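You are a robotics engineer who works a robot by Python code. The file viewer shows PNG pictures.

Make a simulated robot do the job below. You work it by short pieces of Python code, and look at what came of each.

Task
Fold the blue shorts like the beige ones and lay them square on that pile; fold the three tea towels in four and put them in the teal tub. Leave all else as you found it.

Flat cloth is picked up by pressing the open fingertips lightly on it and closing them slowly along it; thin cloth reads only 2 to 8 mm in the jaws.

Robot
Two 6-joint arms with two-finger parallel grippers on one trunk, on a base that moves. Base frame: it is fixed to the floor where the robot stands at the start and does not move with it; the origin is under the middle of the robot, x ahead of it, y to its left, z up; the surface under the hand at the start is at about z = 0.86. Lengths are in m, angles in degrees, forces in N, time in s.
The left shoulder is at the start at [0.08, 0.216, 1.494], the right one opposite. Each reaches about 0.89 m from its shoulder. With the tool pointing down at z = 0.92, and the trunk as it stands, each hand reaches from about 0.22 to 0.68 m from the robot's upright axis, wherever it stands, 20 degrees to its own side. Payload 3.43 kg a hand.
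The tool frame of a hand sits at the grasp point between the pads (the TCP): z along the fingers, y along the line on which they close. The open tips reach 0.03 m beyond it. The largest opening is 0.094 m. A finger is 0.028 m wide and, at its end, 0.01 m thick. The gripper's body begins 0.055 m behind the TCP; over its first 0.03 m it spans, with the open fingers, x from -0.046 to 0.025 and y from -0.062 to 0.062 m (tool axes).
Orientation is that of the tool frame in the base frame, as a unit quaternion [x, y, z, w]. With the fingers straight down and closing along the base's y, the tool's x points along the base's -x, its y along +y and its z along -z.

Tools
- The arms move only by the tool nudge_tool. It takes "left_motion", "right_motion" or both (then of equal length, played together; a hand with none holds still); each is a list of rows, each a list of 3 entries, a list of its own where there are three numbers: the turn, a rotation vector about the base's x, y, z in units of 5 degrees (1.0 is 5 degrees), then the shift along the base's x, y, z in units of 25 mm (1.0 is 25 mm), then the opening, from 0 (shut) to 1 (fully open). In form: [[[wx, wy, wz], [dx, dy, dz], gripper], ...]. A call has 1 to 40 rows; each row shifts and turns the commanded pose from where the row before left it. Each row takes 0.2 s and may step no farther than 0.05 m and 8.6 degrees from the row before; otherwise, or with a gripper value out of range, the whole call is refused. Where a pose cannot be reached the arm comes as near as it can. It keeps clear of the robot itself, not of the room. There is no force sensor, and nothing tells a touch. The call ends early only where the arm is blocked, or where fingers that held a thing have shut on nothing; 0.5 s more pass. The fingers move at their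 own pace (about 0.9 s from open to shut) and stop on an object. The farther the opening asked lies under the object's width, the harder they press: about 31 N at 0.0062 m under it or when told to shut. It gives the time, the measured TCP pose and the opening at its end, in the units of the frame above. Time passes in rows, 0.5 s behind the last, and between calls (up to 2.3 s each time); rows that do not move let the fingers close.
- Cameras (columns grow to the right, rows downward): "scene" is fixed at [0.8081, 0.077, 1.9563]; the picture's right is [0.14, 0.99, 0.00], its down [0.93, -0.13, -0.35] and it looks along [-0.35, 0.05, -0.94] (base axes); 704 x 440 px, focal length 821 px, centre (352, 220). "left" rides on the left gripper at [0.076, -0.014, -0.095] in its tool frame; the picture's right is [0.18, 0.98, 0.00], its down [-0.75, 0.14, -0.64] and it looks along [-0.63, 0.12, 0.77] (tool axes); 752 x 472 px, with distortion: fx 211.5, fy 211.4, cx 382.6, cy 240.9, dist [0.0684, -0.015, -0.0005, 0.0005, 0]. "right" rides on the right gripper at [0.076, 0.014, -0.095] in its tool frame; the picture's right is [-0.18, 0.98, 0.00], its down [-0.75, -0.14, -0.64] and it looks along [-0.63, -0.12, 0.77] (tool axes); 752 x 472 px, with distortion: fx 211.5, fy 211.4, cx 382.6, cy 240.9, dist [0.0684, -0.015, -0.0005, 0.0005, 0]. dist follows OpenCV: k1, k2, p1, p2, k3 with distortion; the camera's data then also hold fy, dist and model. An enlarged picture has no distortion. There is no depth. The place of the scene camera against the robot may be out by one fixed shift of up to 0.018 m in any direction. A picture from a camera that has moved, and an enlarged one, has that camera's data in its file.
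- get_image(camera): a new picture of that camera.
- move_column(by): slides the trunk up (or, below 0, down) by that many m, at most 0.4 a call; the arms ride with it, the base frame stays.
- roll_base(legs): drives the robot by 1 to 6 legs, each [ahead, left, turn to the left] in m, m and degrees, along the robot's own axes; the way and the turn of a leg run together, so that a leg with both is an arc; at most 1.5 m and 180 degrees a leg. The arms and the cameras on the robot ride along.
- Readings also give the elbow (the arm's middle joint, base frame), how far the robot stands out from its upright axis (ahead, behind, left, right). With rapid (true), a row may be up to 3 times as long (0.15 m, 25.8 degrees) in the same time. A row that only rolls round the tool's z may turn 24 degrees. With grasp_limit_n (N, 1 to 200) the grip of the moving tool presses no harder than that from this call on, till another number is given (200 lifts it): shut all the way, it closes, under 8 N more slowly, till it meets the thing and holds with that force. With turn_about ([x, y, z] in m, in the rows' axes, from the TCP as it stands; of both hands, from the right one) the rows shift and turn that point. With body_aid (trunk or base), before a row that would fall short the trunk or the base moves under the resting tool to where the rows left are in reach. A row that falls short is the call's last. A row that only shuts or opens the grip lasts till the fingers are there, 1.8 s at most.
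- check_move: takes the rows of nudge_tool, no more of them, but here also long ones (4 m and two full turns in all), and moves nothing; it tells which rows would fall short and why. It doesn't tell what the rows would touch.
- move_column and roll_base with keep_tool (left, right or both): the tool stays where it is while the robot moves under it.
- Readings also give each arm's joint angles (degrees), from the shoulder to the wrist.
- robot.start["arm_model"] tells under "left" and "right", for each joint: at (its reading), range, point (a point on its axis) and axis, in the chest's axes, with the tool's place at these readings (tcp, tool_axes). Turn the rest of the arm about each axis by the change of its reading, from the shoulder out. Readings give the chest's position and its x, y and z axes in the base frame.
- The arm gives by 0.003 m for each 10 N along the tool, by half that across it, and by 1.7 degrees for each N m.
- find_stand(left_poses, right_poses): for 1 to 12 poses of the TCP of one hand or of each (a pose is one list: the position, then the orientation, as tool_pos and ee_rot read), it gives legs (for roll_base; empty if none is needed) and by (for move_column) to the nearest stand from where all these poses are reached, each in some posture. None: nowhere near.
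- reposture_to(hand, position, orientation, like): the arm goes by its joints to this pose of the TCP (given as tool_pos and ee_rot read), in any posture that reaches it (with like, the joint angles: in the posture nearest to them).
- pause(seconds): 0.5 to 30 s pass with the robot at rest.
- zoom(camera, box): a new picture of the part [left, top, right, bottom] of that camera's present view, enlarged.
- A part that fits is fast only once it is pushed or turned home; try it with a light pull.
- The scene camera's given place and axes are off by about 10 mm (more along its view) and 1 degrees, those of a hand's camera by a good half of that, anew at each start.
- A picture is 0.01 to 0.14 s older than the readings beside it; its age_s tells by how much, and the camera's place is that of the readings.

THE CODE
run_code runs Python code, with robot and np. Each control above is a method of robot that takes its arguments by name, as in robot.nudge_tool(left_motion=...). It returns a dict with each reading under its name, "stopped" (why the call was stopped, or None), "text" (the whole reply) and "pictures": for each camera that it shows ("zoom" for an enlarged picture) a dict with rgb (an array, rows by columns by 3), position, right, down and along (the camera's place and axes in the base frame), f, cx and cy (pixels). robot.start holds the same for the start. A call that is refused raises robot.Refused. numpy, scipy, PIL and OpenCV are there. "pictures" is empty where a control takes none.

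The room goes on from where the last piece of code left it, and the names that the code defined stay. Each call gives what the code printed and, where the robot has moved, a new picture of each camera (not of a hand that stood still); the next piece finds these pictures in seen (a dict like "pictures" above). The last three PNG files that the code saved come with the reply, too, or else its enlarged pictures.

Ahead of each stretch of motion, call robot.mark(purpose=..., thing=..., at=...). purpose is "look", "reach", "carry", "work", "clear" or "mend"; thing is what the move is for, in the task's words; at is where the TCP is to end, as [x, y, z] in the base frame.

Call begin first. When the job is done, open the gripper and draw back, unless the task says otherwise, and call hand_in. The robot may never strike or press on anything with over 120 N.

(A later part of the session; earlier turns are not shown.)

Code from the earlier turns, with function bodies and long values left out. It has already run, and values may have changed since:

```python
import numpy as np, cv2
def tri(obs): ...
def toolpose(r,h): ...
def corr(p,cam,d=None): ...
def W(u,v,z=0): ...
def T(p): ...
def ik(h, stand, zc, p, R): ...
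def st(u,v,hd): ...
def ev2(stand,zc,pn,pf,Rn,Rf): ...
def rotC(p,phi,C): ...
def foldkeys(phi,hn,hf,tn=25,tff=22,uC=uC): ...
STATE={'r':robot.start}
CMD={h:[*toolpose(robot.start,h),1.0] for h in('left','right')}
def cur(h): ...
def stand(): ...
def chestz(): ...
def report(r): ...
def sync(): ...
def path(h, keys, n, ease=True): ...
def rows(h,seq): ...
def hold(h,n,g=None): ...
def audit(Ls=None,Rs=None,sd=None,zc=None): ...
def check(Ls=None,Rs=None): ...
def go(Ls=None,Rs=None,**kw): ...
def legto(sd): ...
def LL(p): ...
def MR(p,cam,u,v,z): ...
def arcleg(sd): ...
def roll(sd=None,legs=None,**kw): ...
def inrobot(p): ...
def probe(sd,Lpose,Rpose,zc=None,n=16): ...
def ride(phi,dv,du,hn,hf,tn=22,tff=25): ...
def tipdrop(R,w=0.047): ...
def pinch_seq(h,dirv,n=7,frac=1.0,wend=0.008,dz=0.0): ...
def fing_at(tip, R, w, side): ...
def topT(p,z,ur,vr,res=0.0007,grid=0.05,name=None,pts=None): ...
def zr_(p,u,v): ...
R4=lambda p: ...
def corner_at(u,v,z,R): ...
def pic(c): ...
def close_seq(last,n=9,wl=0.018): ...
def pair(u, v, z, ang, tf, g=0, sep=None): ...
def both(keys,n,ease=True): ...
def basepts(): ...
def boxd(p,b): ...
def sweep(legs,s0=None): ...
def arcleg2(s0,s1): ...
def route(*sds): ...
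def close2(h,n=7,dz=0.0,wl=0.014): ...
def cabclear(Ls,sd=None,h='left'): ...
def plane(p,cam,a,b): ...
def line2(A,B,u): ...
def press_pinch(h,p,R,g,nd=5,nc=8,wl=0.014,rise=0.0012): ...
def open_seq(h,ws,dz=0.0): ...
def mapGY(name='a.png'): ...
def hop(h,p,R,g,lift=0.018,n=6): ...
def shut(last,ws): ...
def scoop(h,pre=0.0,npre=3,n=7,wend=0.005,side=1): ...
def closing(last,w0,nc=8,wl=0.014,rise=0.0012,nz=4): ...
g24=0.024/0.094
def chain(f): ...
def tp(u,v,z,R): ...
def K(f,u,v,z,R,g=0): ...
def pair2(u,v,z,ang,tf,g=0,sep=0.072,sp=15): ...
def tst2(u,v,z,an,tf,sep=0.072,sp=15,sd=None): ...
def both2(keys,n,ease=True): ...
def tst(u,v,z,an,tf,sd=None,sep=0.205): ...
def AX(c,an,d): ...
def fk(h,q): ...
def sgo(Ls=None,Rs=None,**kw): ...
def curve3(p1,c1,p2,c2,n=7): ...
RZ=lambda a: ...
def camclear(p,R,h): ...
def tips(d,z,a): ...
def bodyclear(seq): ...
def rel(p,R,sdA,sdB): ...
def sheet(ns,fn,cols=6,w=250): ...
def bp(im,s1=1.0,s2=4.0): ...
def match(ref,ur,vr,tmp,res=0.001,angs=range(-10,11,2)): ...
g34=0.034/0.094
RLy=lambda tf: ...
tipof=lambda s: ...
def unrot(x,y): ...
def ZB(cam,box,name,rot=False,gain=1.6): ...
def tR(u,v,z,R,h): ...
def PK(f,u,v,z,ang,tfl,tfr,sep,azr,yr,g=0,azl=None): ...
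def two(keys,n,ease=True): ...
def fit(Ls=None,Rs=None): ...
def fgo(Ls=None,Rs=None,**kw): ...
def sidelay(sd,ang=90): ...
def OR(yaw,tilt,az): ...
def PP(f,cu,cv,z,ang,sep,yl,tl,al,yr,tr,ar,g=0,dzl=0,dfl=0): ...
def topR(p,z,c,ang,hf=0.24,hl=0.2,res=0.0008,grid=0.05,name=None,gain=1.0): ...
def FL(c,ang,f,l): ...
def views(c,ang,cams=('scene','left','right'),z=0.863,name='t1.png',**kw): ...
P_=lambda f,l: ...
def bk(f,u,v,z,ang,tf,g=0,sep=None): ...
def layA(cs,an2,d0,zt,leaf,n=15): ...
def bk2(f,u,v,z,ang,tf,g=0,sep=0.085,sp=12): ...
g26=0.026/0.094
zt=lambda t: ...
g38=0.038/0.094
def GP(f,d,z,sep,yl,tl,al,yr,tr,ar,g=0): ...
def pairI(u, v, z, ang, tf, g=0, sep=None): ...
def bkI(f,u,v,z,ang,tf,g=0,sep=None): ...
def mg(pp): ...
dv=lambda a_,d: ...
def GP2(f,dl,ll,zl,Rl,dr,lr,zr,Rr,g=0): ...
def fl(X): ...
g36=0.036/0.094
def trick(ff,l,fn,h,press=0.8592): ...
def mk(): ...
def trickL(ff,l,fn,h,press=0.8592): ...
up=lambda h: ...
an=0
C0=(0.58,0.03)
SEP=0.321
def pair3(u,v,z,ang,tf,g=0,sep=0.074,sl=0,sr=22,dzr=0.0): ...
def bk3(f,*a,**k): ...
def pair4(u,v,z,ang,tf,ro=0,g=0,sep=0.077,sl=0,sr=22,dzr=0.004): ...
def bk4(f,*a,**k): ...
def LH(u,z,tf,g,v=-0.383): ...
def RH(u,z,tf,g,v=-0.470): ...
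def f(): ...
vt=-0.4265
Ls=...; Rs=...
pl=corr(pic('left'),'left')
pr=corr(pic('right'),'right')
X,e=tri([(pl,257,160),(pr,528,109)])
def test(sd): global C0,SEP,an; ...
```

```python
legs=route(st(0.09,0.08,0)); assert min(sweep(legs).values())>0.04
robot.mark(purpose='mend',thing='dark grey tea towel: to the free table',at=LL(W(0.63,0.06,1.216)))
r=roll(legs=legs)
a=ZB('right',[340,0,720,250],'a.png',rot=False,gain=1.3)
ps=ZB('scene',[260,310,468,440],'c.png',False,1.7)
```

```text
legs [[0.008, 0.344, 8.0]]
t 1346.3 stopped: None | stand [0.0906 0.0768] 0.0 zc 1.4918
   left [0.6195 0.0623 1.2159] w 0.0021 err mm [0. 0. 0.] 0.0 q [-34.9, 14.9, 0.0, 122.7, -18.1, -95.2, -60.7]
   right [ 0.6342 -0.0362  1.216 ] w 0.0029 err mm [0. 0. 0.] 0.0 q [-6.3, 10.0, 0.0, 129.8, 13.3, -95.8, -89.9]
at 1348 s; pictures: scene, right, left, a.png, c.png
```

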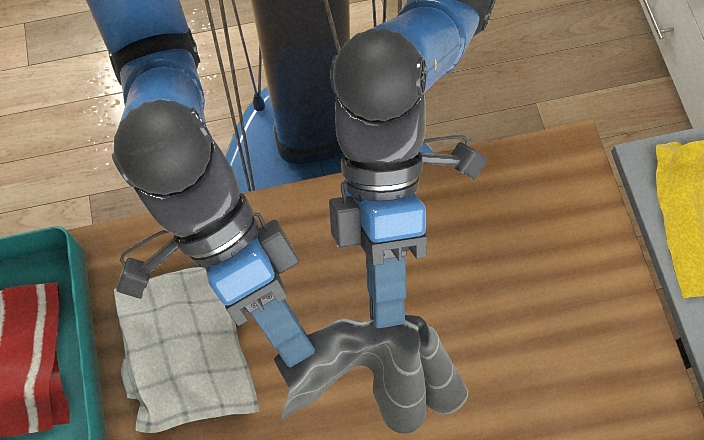

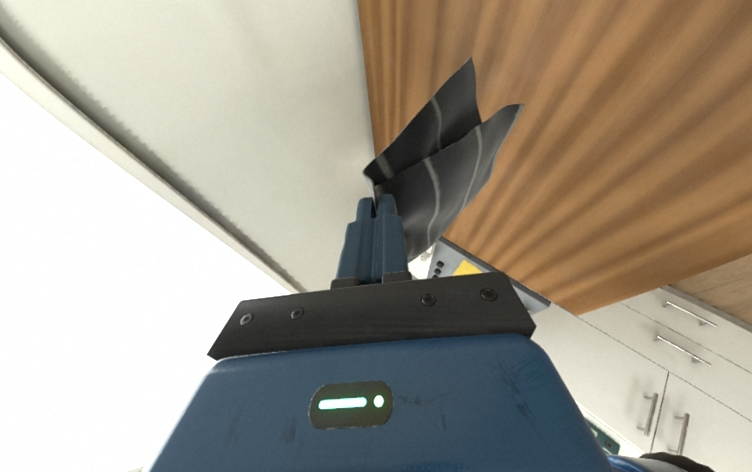

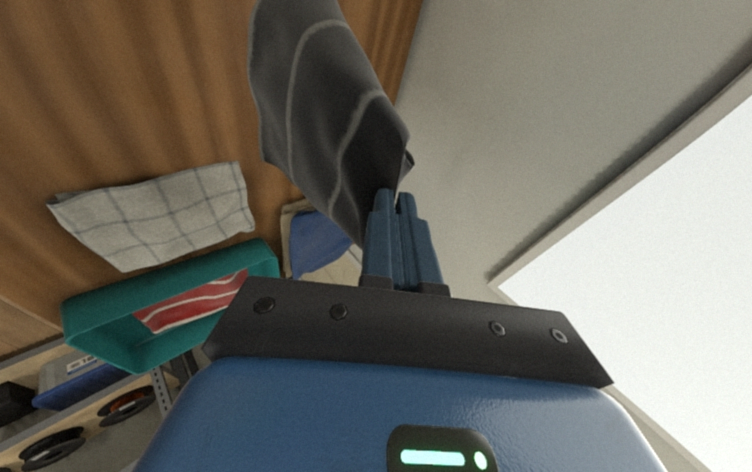

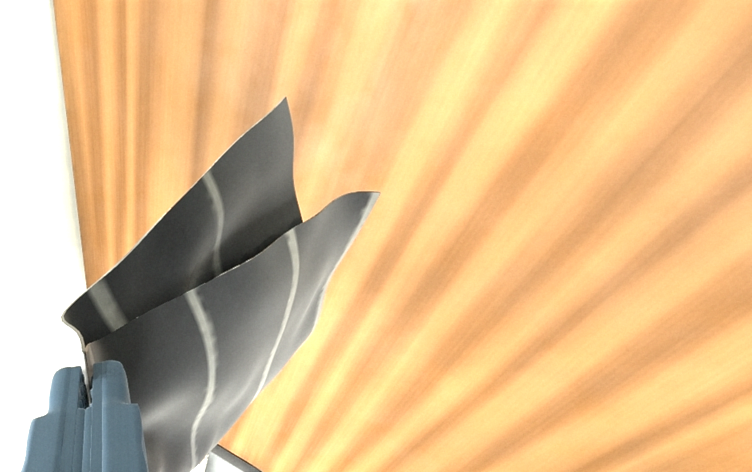

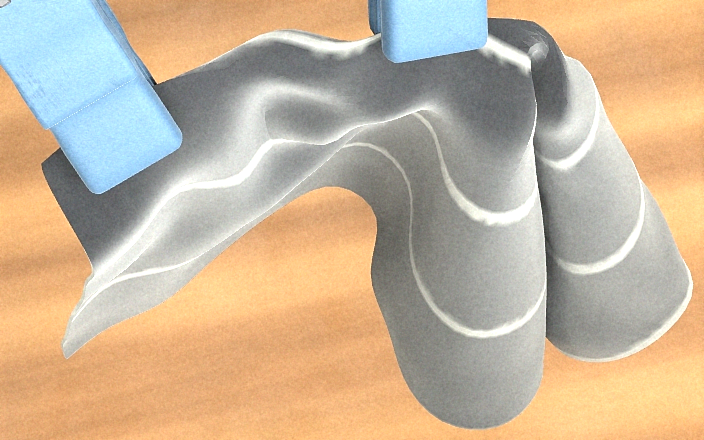

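```python
vg=0.10
keys=[bk2(0.26,0.695,vg-0.01,1.11,2,38,0,0.087),bk2(0.40,0.68,vg,1.056,0,36,0,0.087),bk2(0.55,0.615,vg,1.034,0,35,0,0.087),bk2(0.76,0.545,vg,0.965,0,30,0,0.087),bk2(1,0.463,vg,0.884,0,22,0,0.087)]
Ls,Rs=two(keys,26)
audit(Ls,Rs)
robot.mark(purpose='mend',thing='dark grey tea towel: lay it down to refold it',at=LL(Ls[-1][0]))
r=fgo(Ls,Rs)
views((0.57,vg+0.02),0,z=0.868,hf=0.16,hl=0.17,res=0.0007,gain=1.6,grid=0.025)
a=ZB('right',[180,100,420,270],'a.png',rot=True,gain=1.3)
```

```text
margin L,R [21.1 19.6] at [0 0] clear 0.035 at 4 elbow z 1.128
   left max step 25.0 mm 1.3 deg
   right max step 24.7 mm 1.3 deg
t 1354.6 stopped: None | stand [0.0898 0.0794] -0.2 zc 1.4918
   left [0.4517 0.145  0.9116] w 0.0021 err mm [ 0.2 -4.7  0.4] 0.3 q [-27.3, -19.5, 0.0, 109.0, 0.7, -64.7, -64.9]
   right [0.4509 0.0452 0.9112] w 0.0029 err mm [-0.6 -5.1 -0. ] 0.1 q [-34.5, -16.8, 0.0, 106.7, -2.1, -65.1, -57.5]
at 1355 s; pictures: scene, right, left, t1.png, a.png
```

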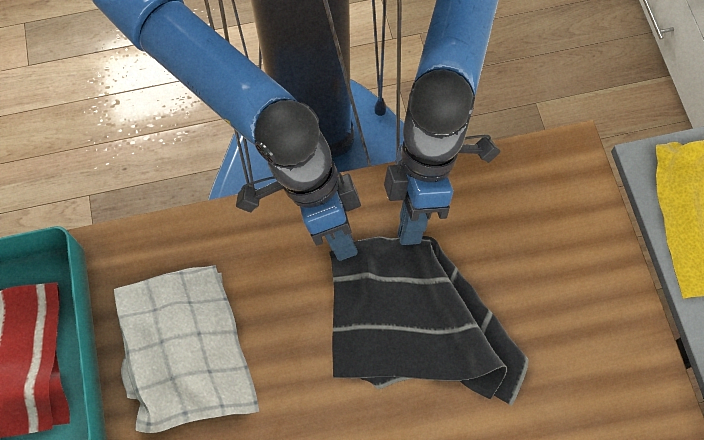

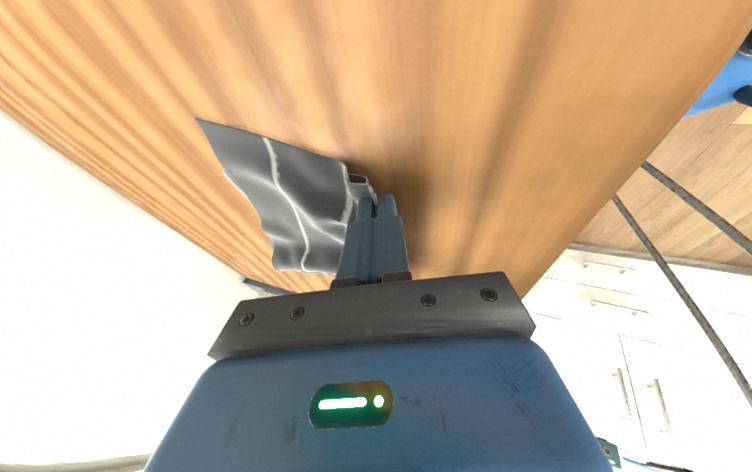

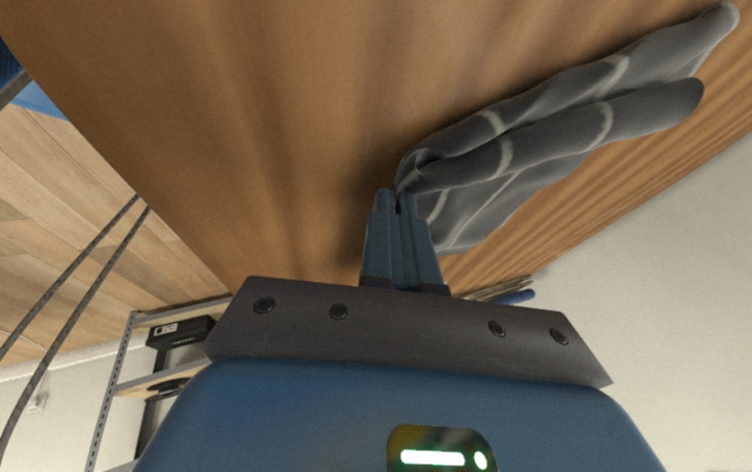

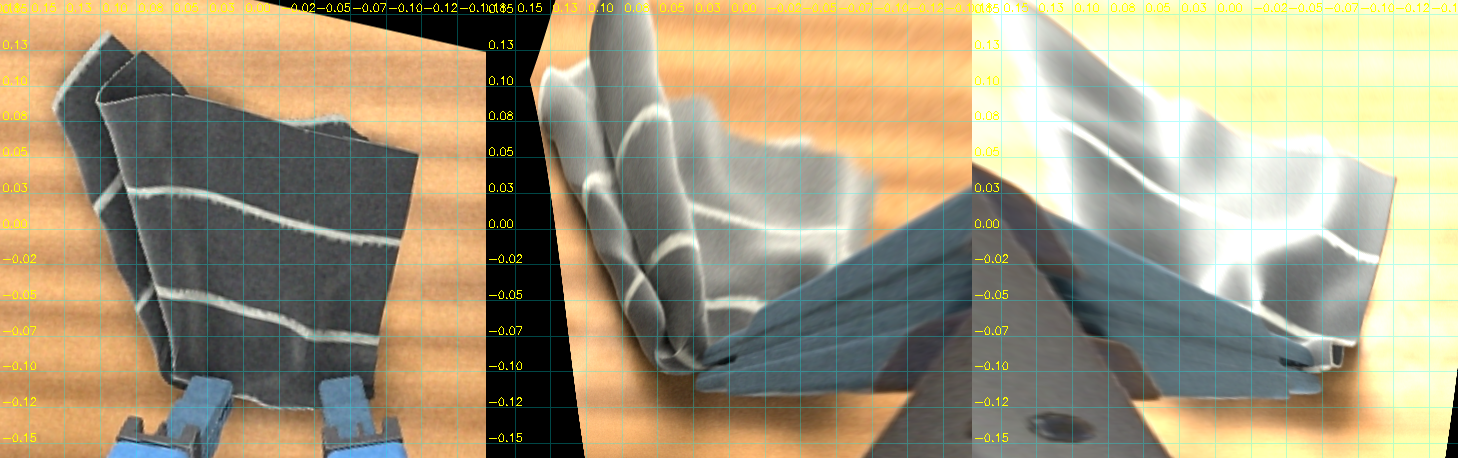

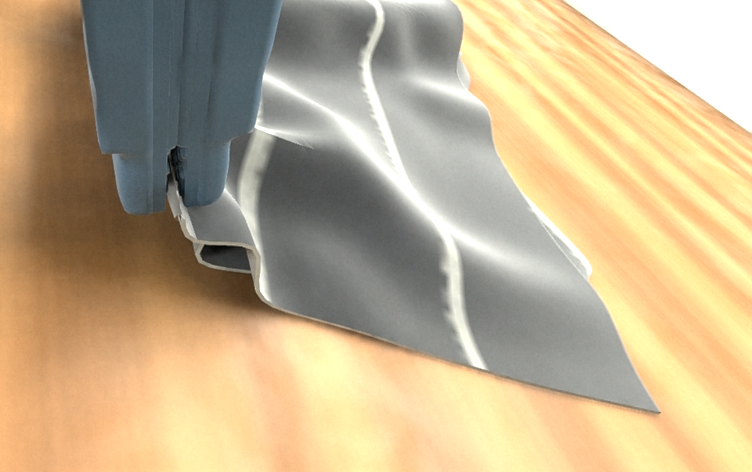

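```python
for h in CMD:
    t,R=toolpose(STATE['r'],h); e=t-CMD[h][0]; print(e)
    CMD[h]=[CMD[h][0]+np.array([0,-0.0048,0]),CMD[h][1],CMD[h][2]]
pL,RL,_=CMD['left']; pR,RR,_=CMD['right']; vg=0.095
Ls=[(pL,RL,x) for x in(0.14,g24,g24)]; Rs=[(pR,RR,x) for x in(0.14,g24,g24)]
RB=OR(-148,2.5,122); cB=FL((0.622,-0.003),122,0.0125,0)
def f():
    CMD['left']=list(Ls[-1]); CMD['right']=list(Rs[-1])
    k1=bk2(0.2,0.443,vg,0.907,0,14,g26,0.10)
    k2=bk2(0.38,0.45,vg-0.01,0.95,0,8,g34,0.13)
    l=path('left',[k1[0],k2[0],K(0.76,0.565,0.05,0.95,OR(-132,4,-20),g36),K(1,*cB,0.895,RB,g36)],19)
    r_=path('right',[k1[1],k2[1],K(0.7,0.50,-0.11,0.965,OR(62,4,0),g38),K(1,0.56,-0.165,0.955,OR(45,0,0),g38)],19)
    return l,r_
a_,b_=chain(f); Ls+=a_; Rs+=b_
audit(Ls,Rs); print(min(camclear(p,R,'right') for p,R,g in Rs))
```

```text
[ 0.00016167 -0.00473091  0.00039232]
[-6.45358269e-04 -5.13095698e-03 -7.67988351e-06]
margin L,R [15.8  7.8] at [14 18] clear 0.035 at 0 elbow z 1.128
   left max step 33.9 mm 9.6 deg
   right max step 32.7 mm 8.4 deg
0.147
at 1355 s; pictures: none, as the robot has not moved
```

```python
robot.mark(purpose='mend',thing='dark grey tea towel: let go, then its top corner',at=LL(Ls[-1][0]))
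r=fgo(Ls,Rs)
b=ZB('left',[280,110,500,270],'b.png',rot=True,gain=1.7)
pl=corr(pic('left'),'left')
topR(pl,0.8615,(0.615,0.01),0,hf=0.09,hl=0.09,res=0.00025,grid=0.01,gain=1.6,name='t1.png')
```

```text
t 1360.4 stopped: None | stand [0.0898 0.0794] -0.2 zc 1.4918
   left [0.6162 0.0064 0.9257] w 0.0351 err mm [ 0.1 -0.1  0.7] 0.3 q [-33.2, 32.5, 0.0, 50.5, -1.3, -85.1, -114.7]
   right [ 0.56   -0.1652  0.9852] w 0.0382 err mm [ 0.1 -0.2  0.2] 0.2 q [3.7, 6.0, 0.0, 100.5, -0.2, -106.4, -49.0]
at 1360 s; pictures: scene, right, left, b.png, t1.png
```

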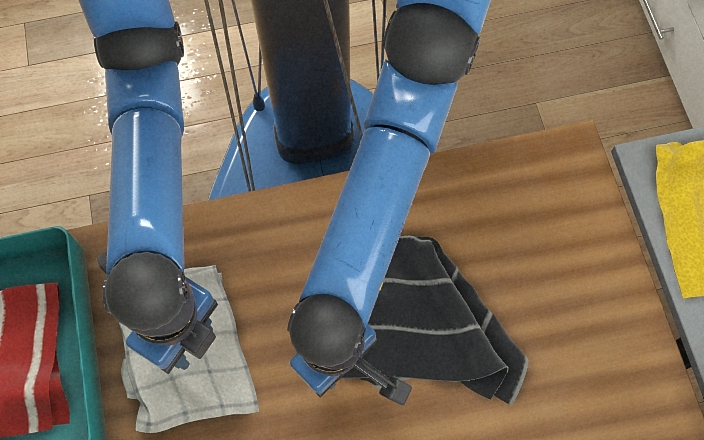

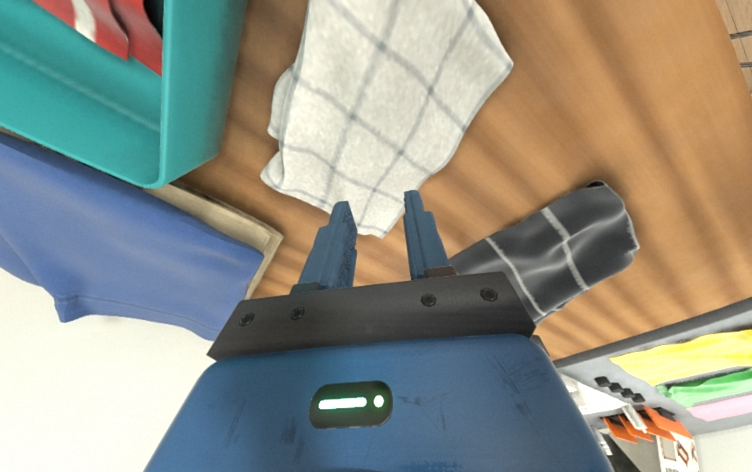

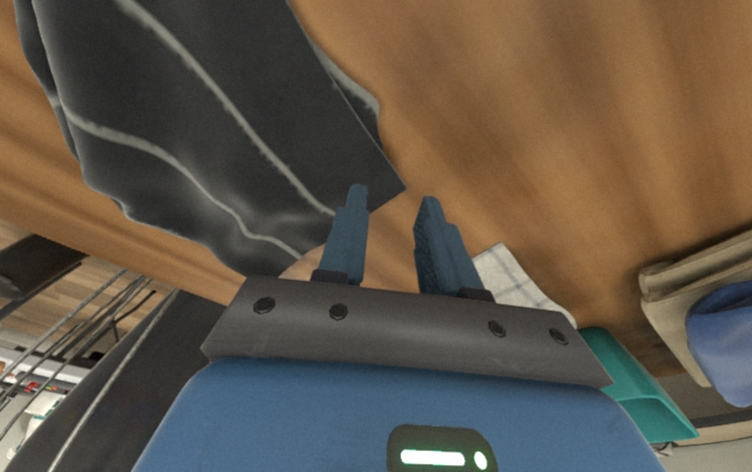

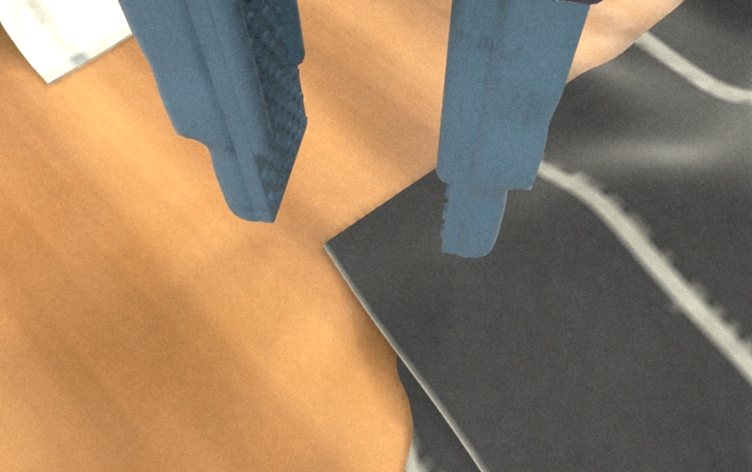

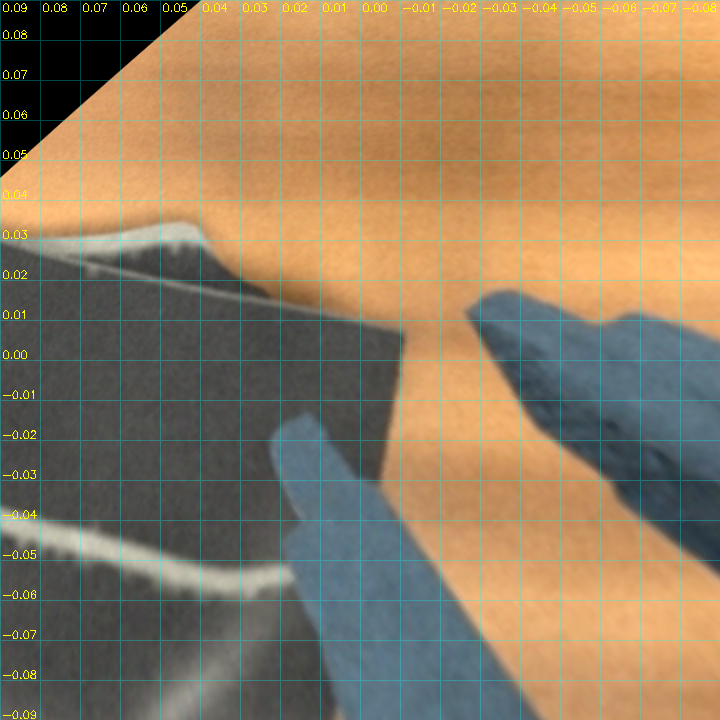

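```python
cB=FL((0.6218,-0.0018),123,0.0125,0.001)
Ls=path('left',[K(0.6,*cB,0.872,RB,g36),K(1,*cB,0.8600,RB,g36)],5)
Ls+=closing(Ls[-1],0.036,nc=8,wl=0.012,rise=0.0,nz=4)
def f():
    CMD['left']=list(Ls[-1]); return path('left',[K(1,cB[0]-0.012,cB[1]+0.006,0.905,RB)],5)
Ls+=chain(f); audit(Ls,None)
robot.mark(purpose='mend',thing='dark grey tea towel: its top corner',at=LL(tp(*cB,0.86,RB)))
r=fgo(Ls,None)
b=ZB('left',[290,100,490,250],'b.png',rot=True,gain=1.8)
a=ZB('right',[430,170,650,330],'a.png',rot=True,gain=1.4)
```

```text
margin L,R [12.   8.6] at [4 0] clear 0.073 at 19 elbow z 1.136
   left max step 11.6 mm 0.0 deg
t 1366.9 stopped: None | stand [0.0898 0.0794] -0.2 zc 1.4918
   left [0.6031 0.0134 0.9351] w 0.0018 err mm [0.2 0.4 0.1] 0.0 q [-33.2, 28.8, 0.0, 58.5, -1.1, -89.6, -114.6]
   right [ 0.56   -0.1651  0.9851] w 0.0382 err mm [-0.  -0.1  0.1] 0.2 q [3.7, 6.0, 0.0, 100.6, -0.2, -106.4, -49.0]
at 1368 s; pictures: scene, left, b.png, a.png
```

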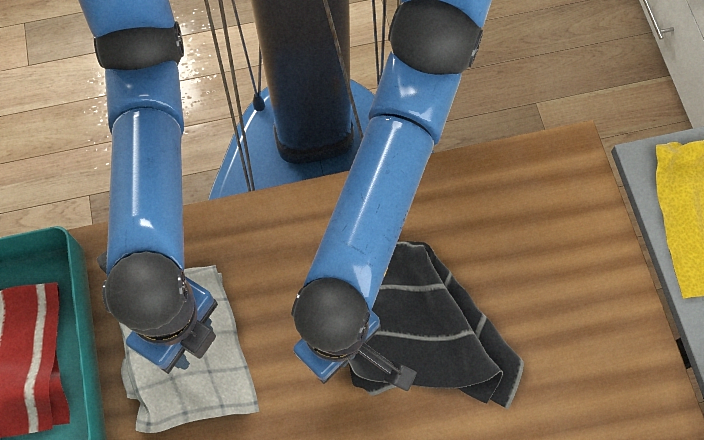

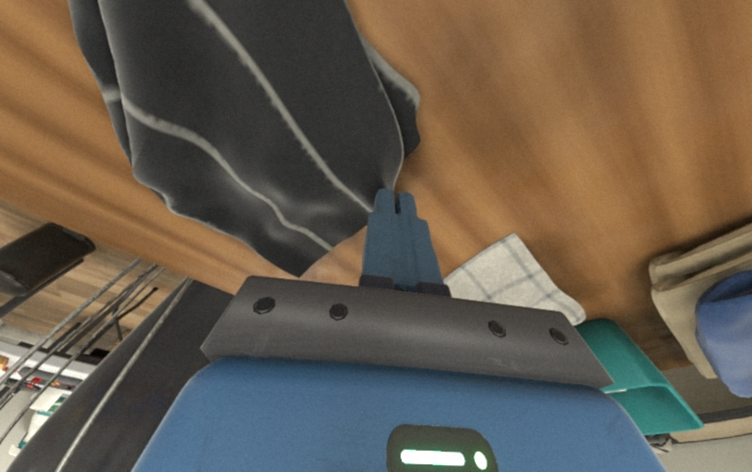

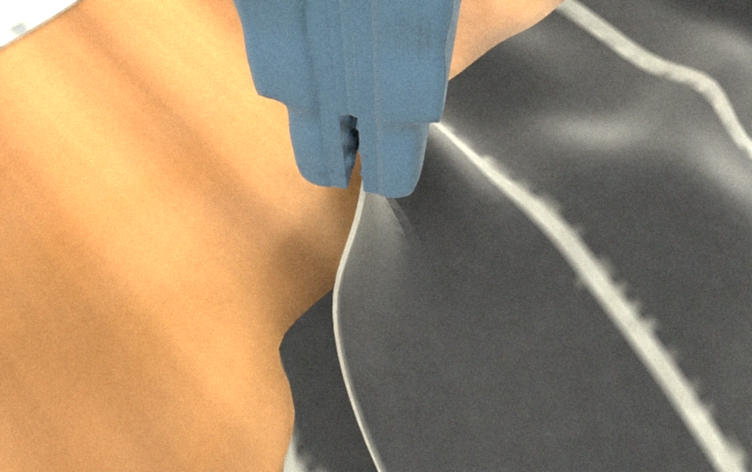

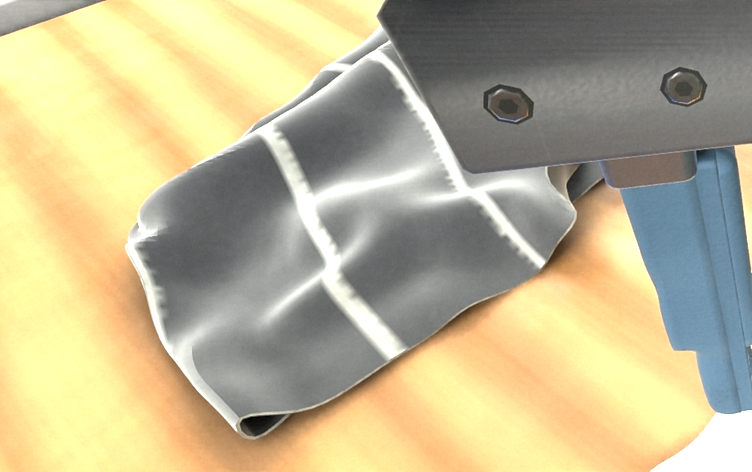

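```python
Ls=path('left',[K(0.45,0.565,0.06,0.975,OR(-138,4,0)),K(1,0.485,0.135,1.01,OR(-122,13,-10))],13)
Rs=path('right',[K(0.35,0.565,-0.16,0.953,OR(45,0,0),g38),K(1,0.622,-0.02,0.915,OR(45,0,0),g38)],13)
audit(Ls,Rs)
robot.mark(purpose='mend',thing='dark grey tea towel: open it and reach its bottom corner',at=LL(Rs[-1][0]))
r=fgo(Ls,Rs)
a=ZB('right',[330,100,570,280],'a.png',rot=True,gain=1.4)
b=ZB('left',[330,60,570,240],'b.png',rot=False,gain=2.0)
views((0.60,0.04),0,z=0.863,hf=0.11,hl=0.11,res=0.0004,gain=1.6,grid=0.025)
```

```text
margin L,R [8.6 8.7] at [9 0] clear 0.074 at 1 elbow z 1.128
   left max step 19.5 mm 3.0 deg
   right max step 25.5 mm 0.0 deg
t 1372.7 stopped: None | stand [0.0898 0.0794] -0.2 zc 1.4918
   left [0.4787 0.1364 1.0396] w 0.0018 err mm [0.3 0.3 0.4] 0.3 q [-29.6, -5.7, 0.0, 122.8, -4.7, -104.7, -94.2]
   right [ 0.6223 -0.0199  0.9456] w 0.0382 err mm [0.3 0.1 0.6] 0.1 q [-14.8, 17.9, 0.0, 77.4, 0.0, -95.2, -30.4]
at 1376 s; pictures: scene, right, left, a.png, b.png, t1.png
```

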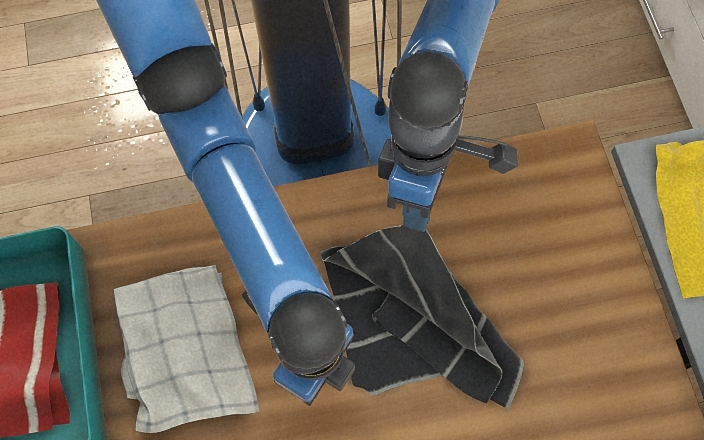

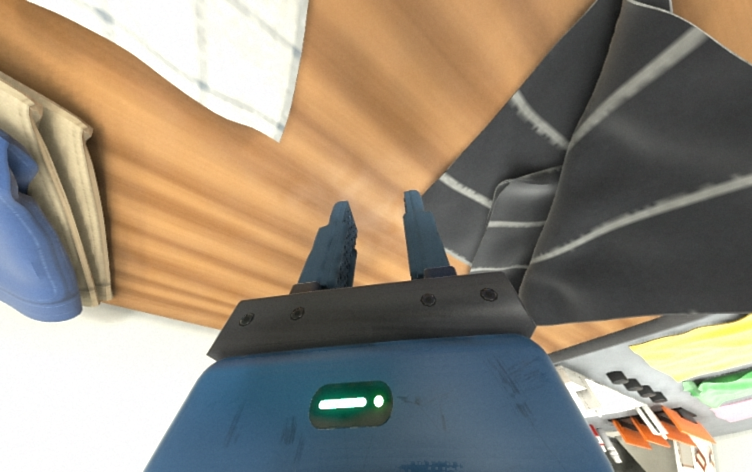

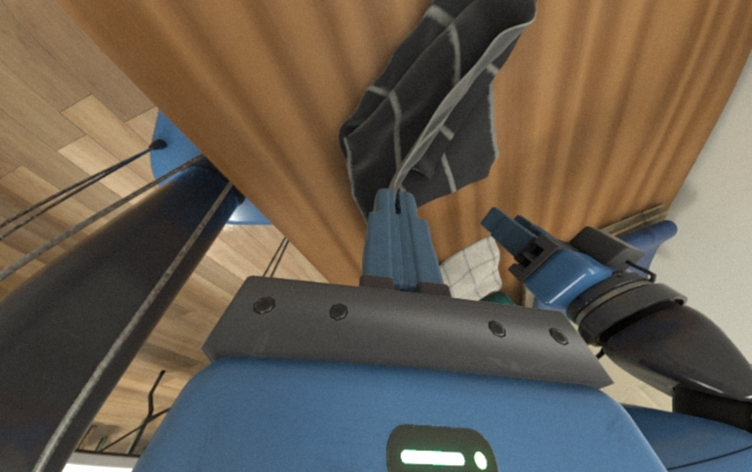

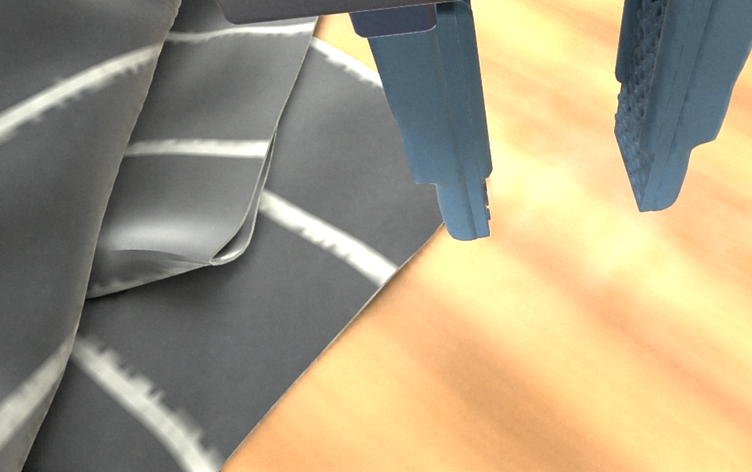

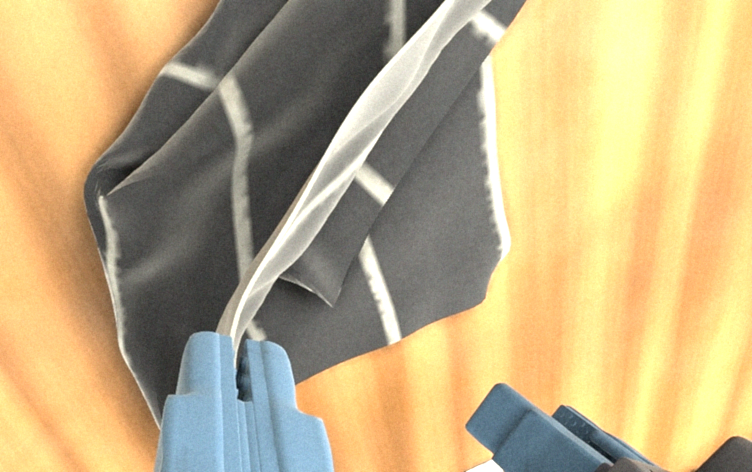

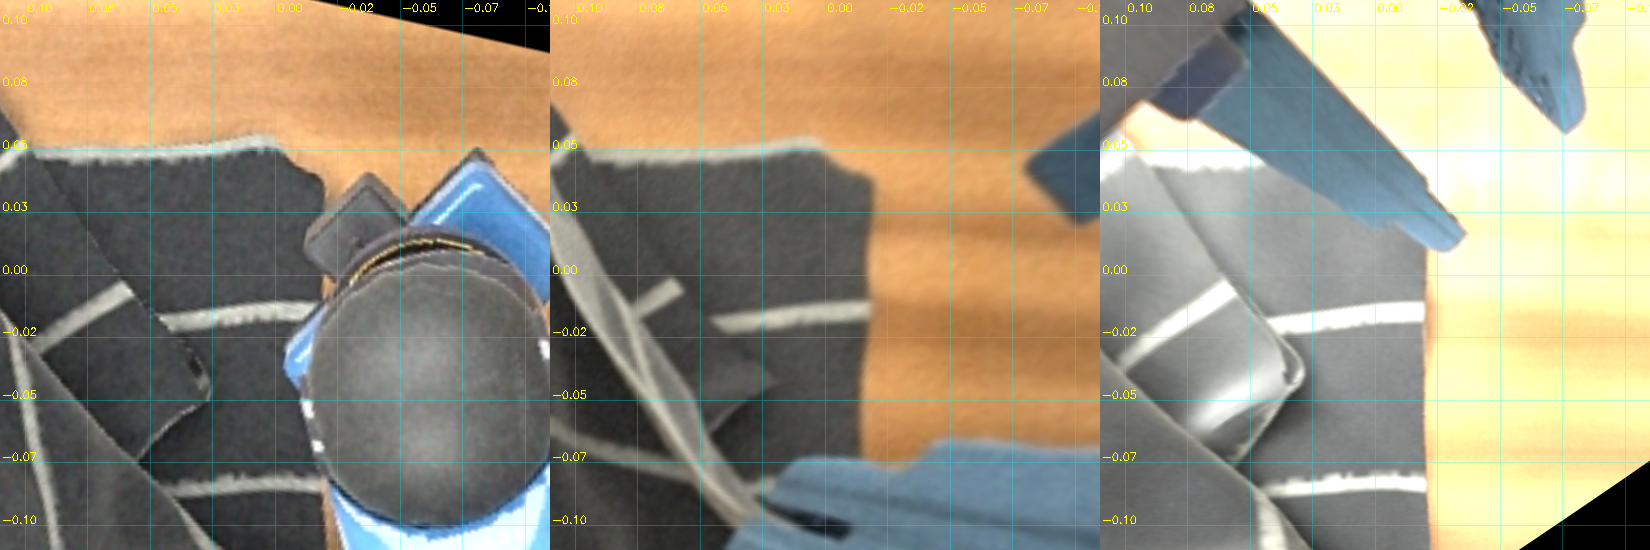

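```python
RA=OR(45,2.5,135); cA=(0.6368,0.0402)
Rs=path('right',[K(0.55,cA[0]-0.001,cA[1]-0.006,0.89,RA,g38),K(0.8,*cA,0.872,RA,g38),K(1,*cA,0.8598,RA,g38)],9)
Rs+=closing(Rs[-1],0.038,nc=8,wl=0.012,rise=0.0,nz=4)
def f():
    CMD['right']=list(Rs[-1]); return path('right',[K(1,cA[0]-0.008,cA[1]+0.003,0.895,RA)],4)
Rs+=chain(f); audit(None,Rs)
robot.mark(purpose='mend',thing='dark grey tea towel: its bottom corner',at=LL(tp(*cA,0.86,RA)))
r=fgo(None,Rs)
a=ZB('right',[290,110,470,250],'a.png',rot=True,gain=1.4)
b=ZB('left',[420,110,540,230],'b.png',rot=False,gain=2.0)
```

```text
margin L,R [10.3 20.7] at [0 0] clear 0.039 at 25 elbow z 1.128
   right max step 14.7 mm 0.7 deg
t 1389.1 stopped: None | stand [0.0898 0.0794] -0.2 zc 1.4918
   left [0.4789 0.1364 1.0396] w 0.0018 err mm [0.5 0.3 0.4] 0.3 q [-29.6, -5.7, 0.0, 122.8, -4.7, -104.7, -94.2]
   right [0.6294 0.0425 0.9248] w 0.0029 err mm [-0.3  0.2 -0.2] 0.4 q [-20.8, 23.5, 0.0, 65.2, 2.1, -89.3, -24.6]
at 1391 s; pictures: scene, right, a.png, b.png
```

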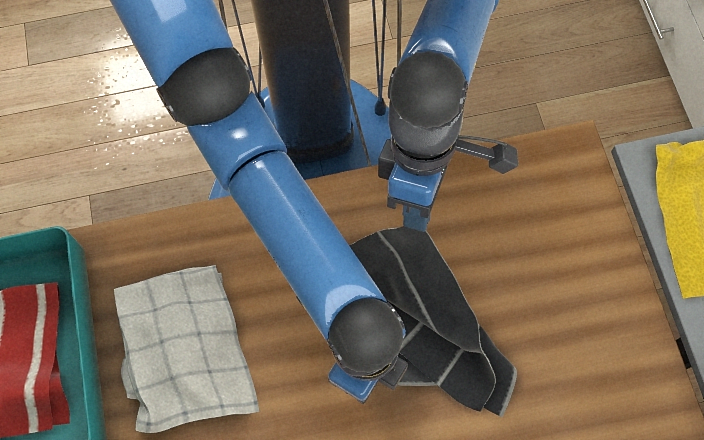

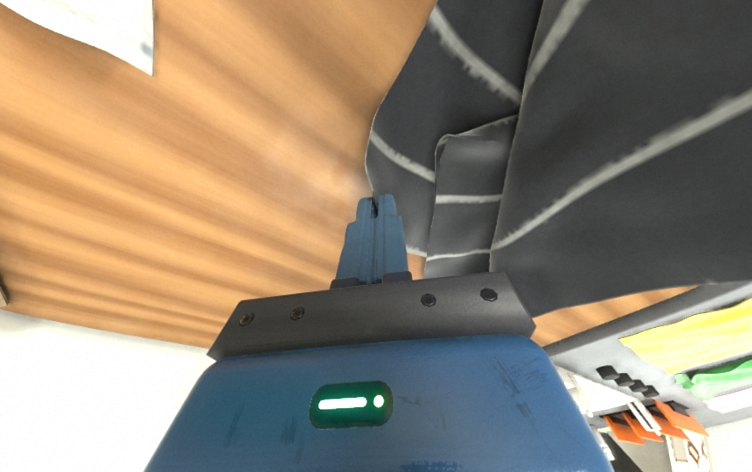

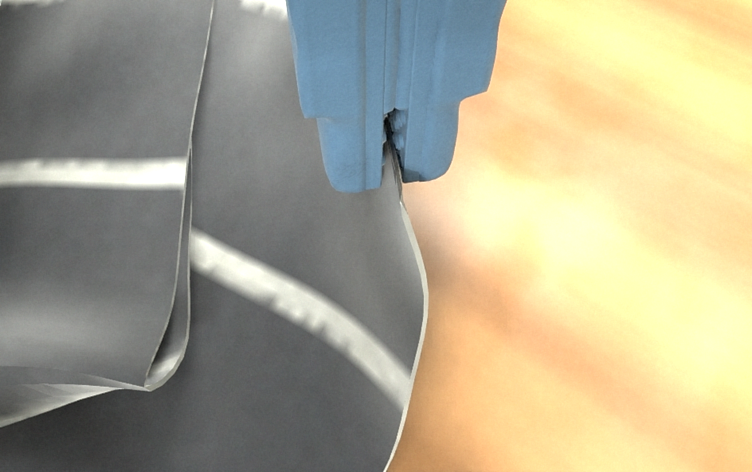

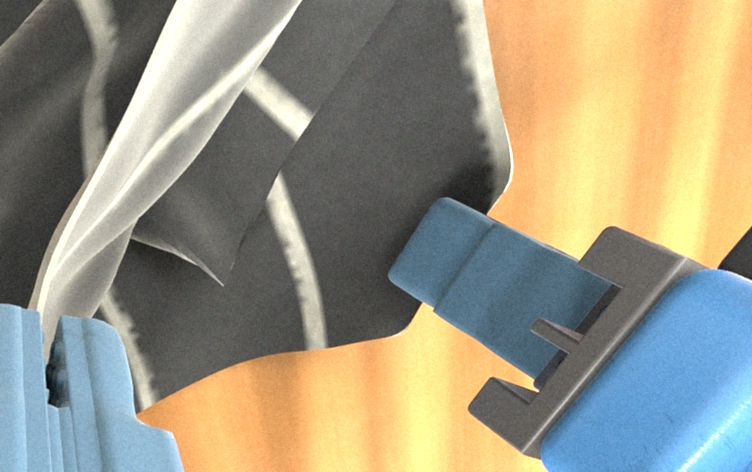

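```python
an=0; C0=(0.585,0.115)
e=GP(1,0.13,1.19,0.355,-124,36,-10,-52,36,10)
Rs=path('right',[K(0.3,0.635,0.025,0.985,OR(20,6,20)),K(0.65,0.675,-0.025,1.11,OR(-20,23,15)),e[1]],22)
Ls=path('left',[K(0.3,0.525,0.18,1.05,OR(-121,17,-10)),K(0.65,0.615,0.25,1.12,OR(-122,27,-10)),e[0]],22)
audit(Ls,Rs); print([round(float(np.linalg.norm(tipof(x)-tipof(y))),3) for x,y in zip(Ls,Rs)])
robot.mark(purpose='mend',thing='dark grey tea towel: spread it by its long hem',at=LL(Ls[-1][0]))
r=fgo(Ls,Rs)
ps=ZB('scene',[240,280,704,440],'c.png',False,1.6)
```

```text
margin L,R [ 7.6 10.3] at [ 8 13] clear 0.042 at 0 elbow z 1.128
   left max step 22.7 mm 1.8 deg
   right max step 24.3 mm 7.6 deg
[0.204, 0.202, 0.2, 0.198, 0.197, 0.198, 0.2, 0.204, 0.212, 0.225, 0.24, 0.257, 0.272, 0.286, 0.298, 0.31, 0.32, 0.33, 0.338, 0.345, 0.351, 0.355]
t 1396.5 stopped: None | stand [0.0898 0.0794] -0.2 zc 1.4918
   left [0.6987 0.2965 1.214 ] w 0.0016 err mm [ 0.9  1.1 -0.3] 0.3 q [3.5, 21.6, 0.0, 116.4, 8.0, -102.3, -123.1]
   right [ 0.6984 -0.0656  1.2143] w 0.0029 err mm [0.8 0.1 0. ] 0.3 q [-7.4, 22.2, 0.0, 115.6, 1.5, -101.8, 60.4]
at 1397 s; pictures: scene, right, left, c.png
```

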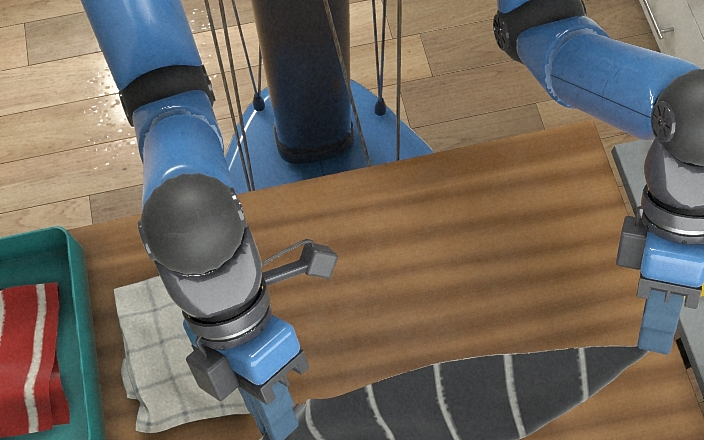

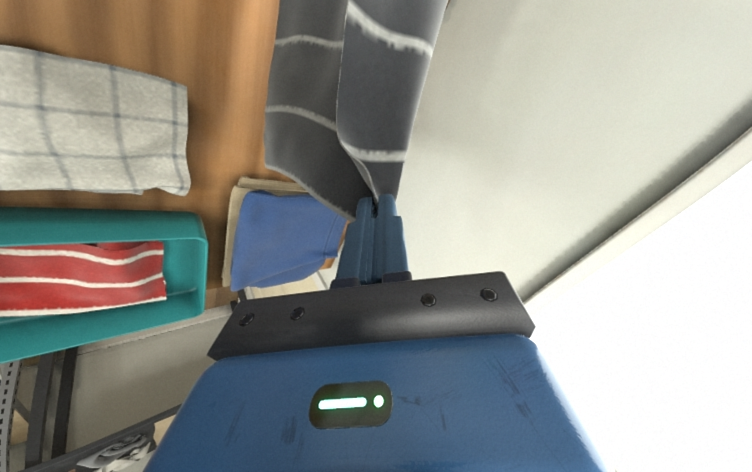

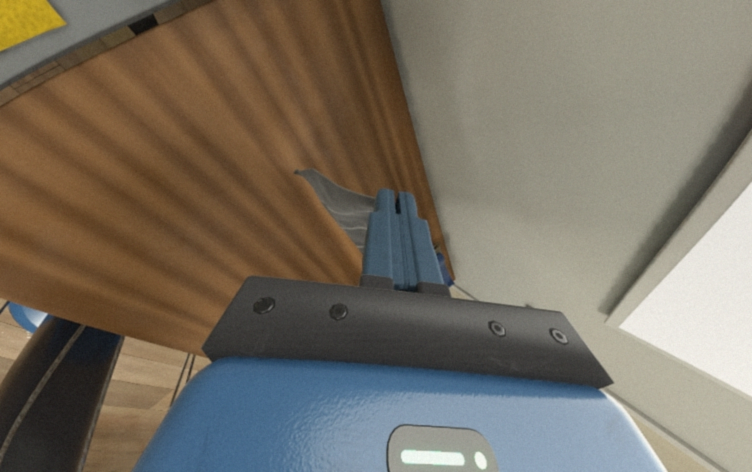

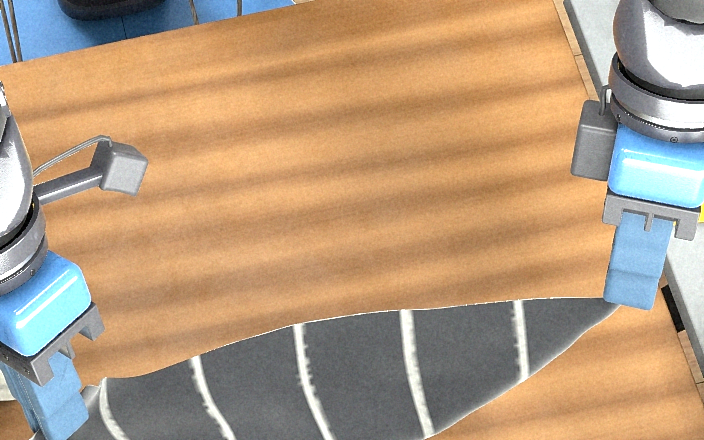

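```python
b=ZB('left',[280,140,440,260],'b.png',rot=True,gain=1.8)
ps=ZB('scene',[590,300,704,380],'c.png',False,1.6)
a=ZB('right',[240,90,440,240],'a.png',rot=True,gain=1.4)
```

```text
at 1400 s; pictures: b.png, c.png, a.png
```

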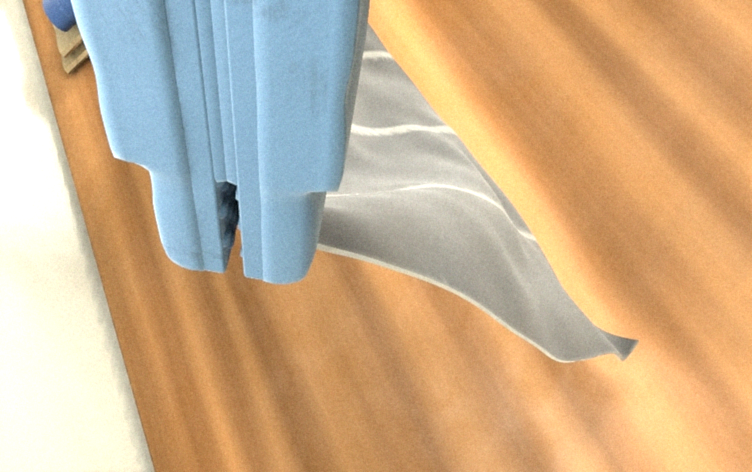

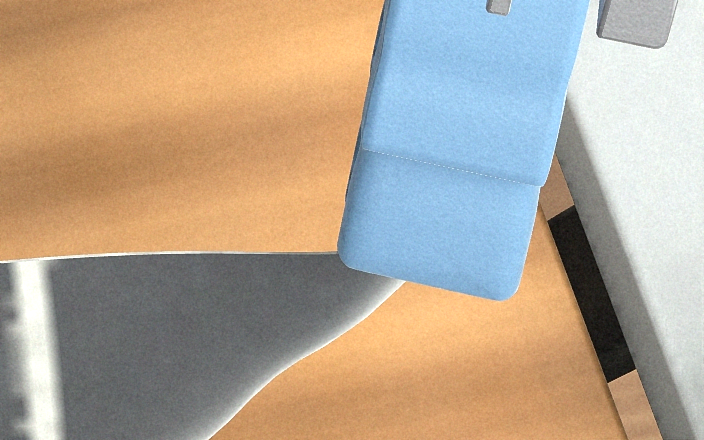

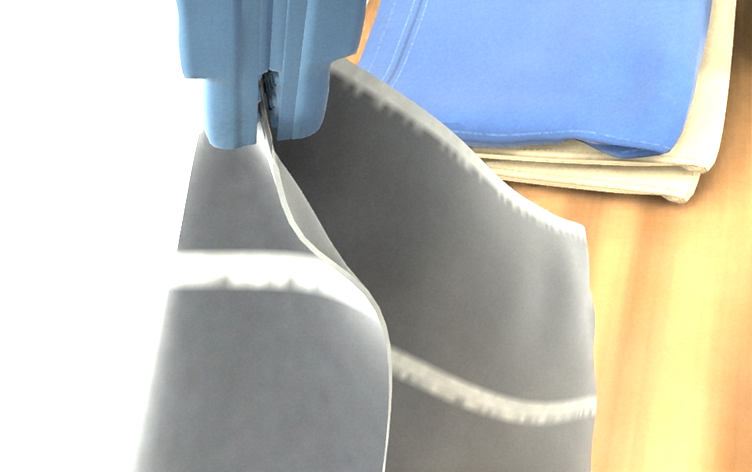

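```python
keys=[GP(0.13,0.135,1.153,0.372,-124,36,-10,-52,36,10),GP(0.30,0.078,1.125,0.378,-124,36,-10,-52,36,10),GP(0.54,0.0,1.04,0.379,-126,34,-10,-52,34,10),GP(0.78,-0.095,0.935,0.379,-128,28,-15,-50,28,15),GP(0.9,-0.142,0.895,0.379,-130,20,-20,-48,20,20),GP(1,-0.172,0.876,0.38,-132,10,-20,-46,10,20)]
Ls,Rs=two(keys,28)
audit(Ls,Rs)
robot.mark(purpose='mend',thing='dark grey tea towel: lay it flat',at=LL(Ls[-1][0]))
r=fgo(Ls,Rs)
ps=ZB('scene',[220,150,630,430],'c.png',False,1.5)
views(C0,an,cams=('scene',),hf=0.22,hl=0.26,res=0.0006,gain=1.6,grid=0.05)
```

```text
margin L,R [13.7 14.6] at [0 0] clear 0.239 at 0 elbow z 1.128
   left max step 26.0 mm 2.7 deg
   right max step 26.0 mm 2.7 deg
t 1403.9 stopped: stopped in row 20 (left hand): the held thing left the tool; the commanded pose is now the measured one | stand [0.0898 0.0794] -0.2 zc 1.4918
   left [0.5005 0.3087 0.9867] w 0.0 err mm [91.8 11.  81.2] 20.8 q [9.7, -19.7, 0.0, 120.9, 11.5, -73.2, -137.4]
   right [ 0.5004 -0.0785  0.9872] w 0.0029 err mm [92.1  7.3 81.7] 20.9 q [-9.5, -19.5, 0.0, 120.9, 1.6, -71.2, 60.0]
at 1404 s; pictures: scene, right, left, c.png, t1.png
```

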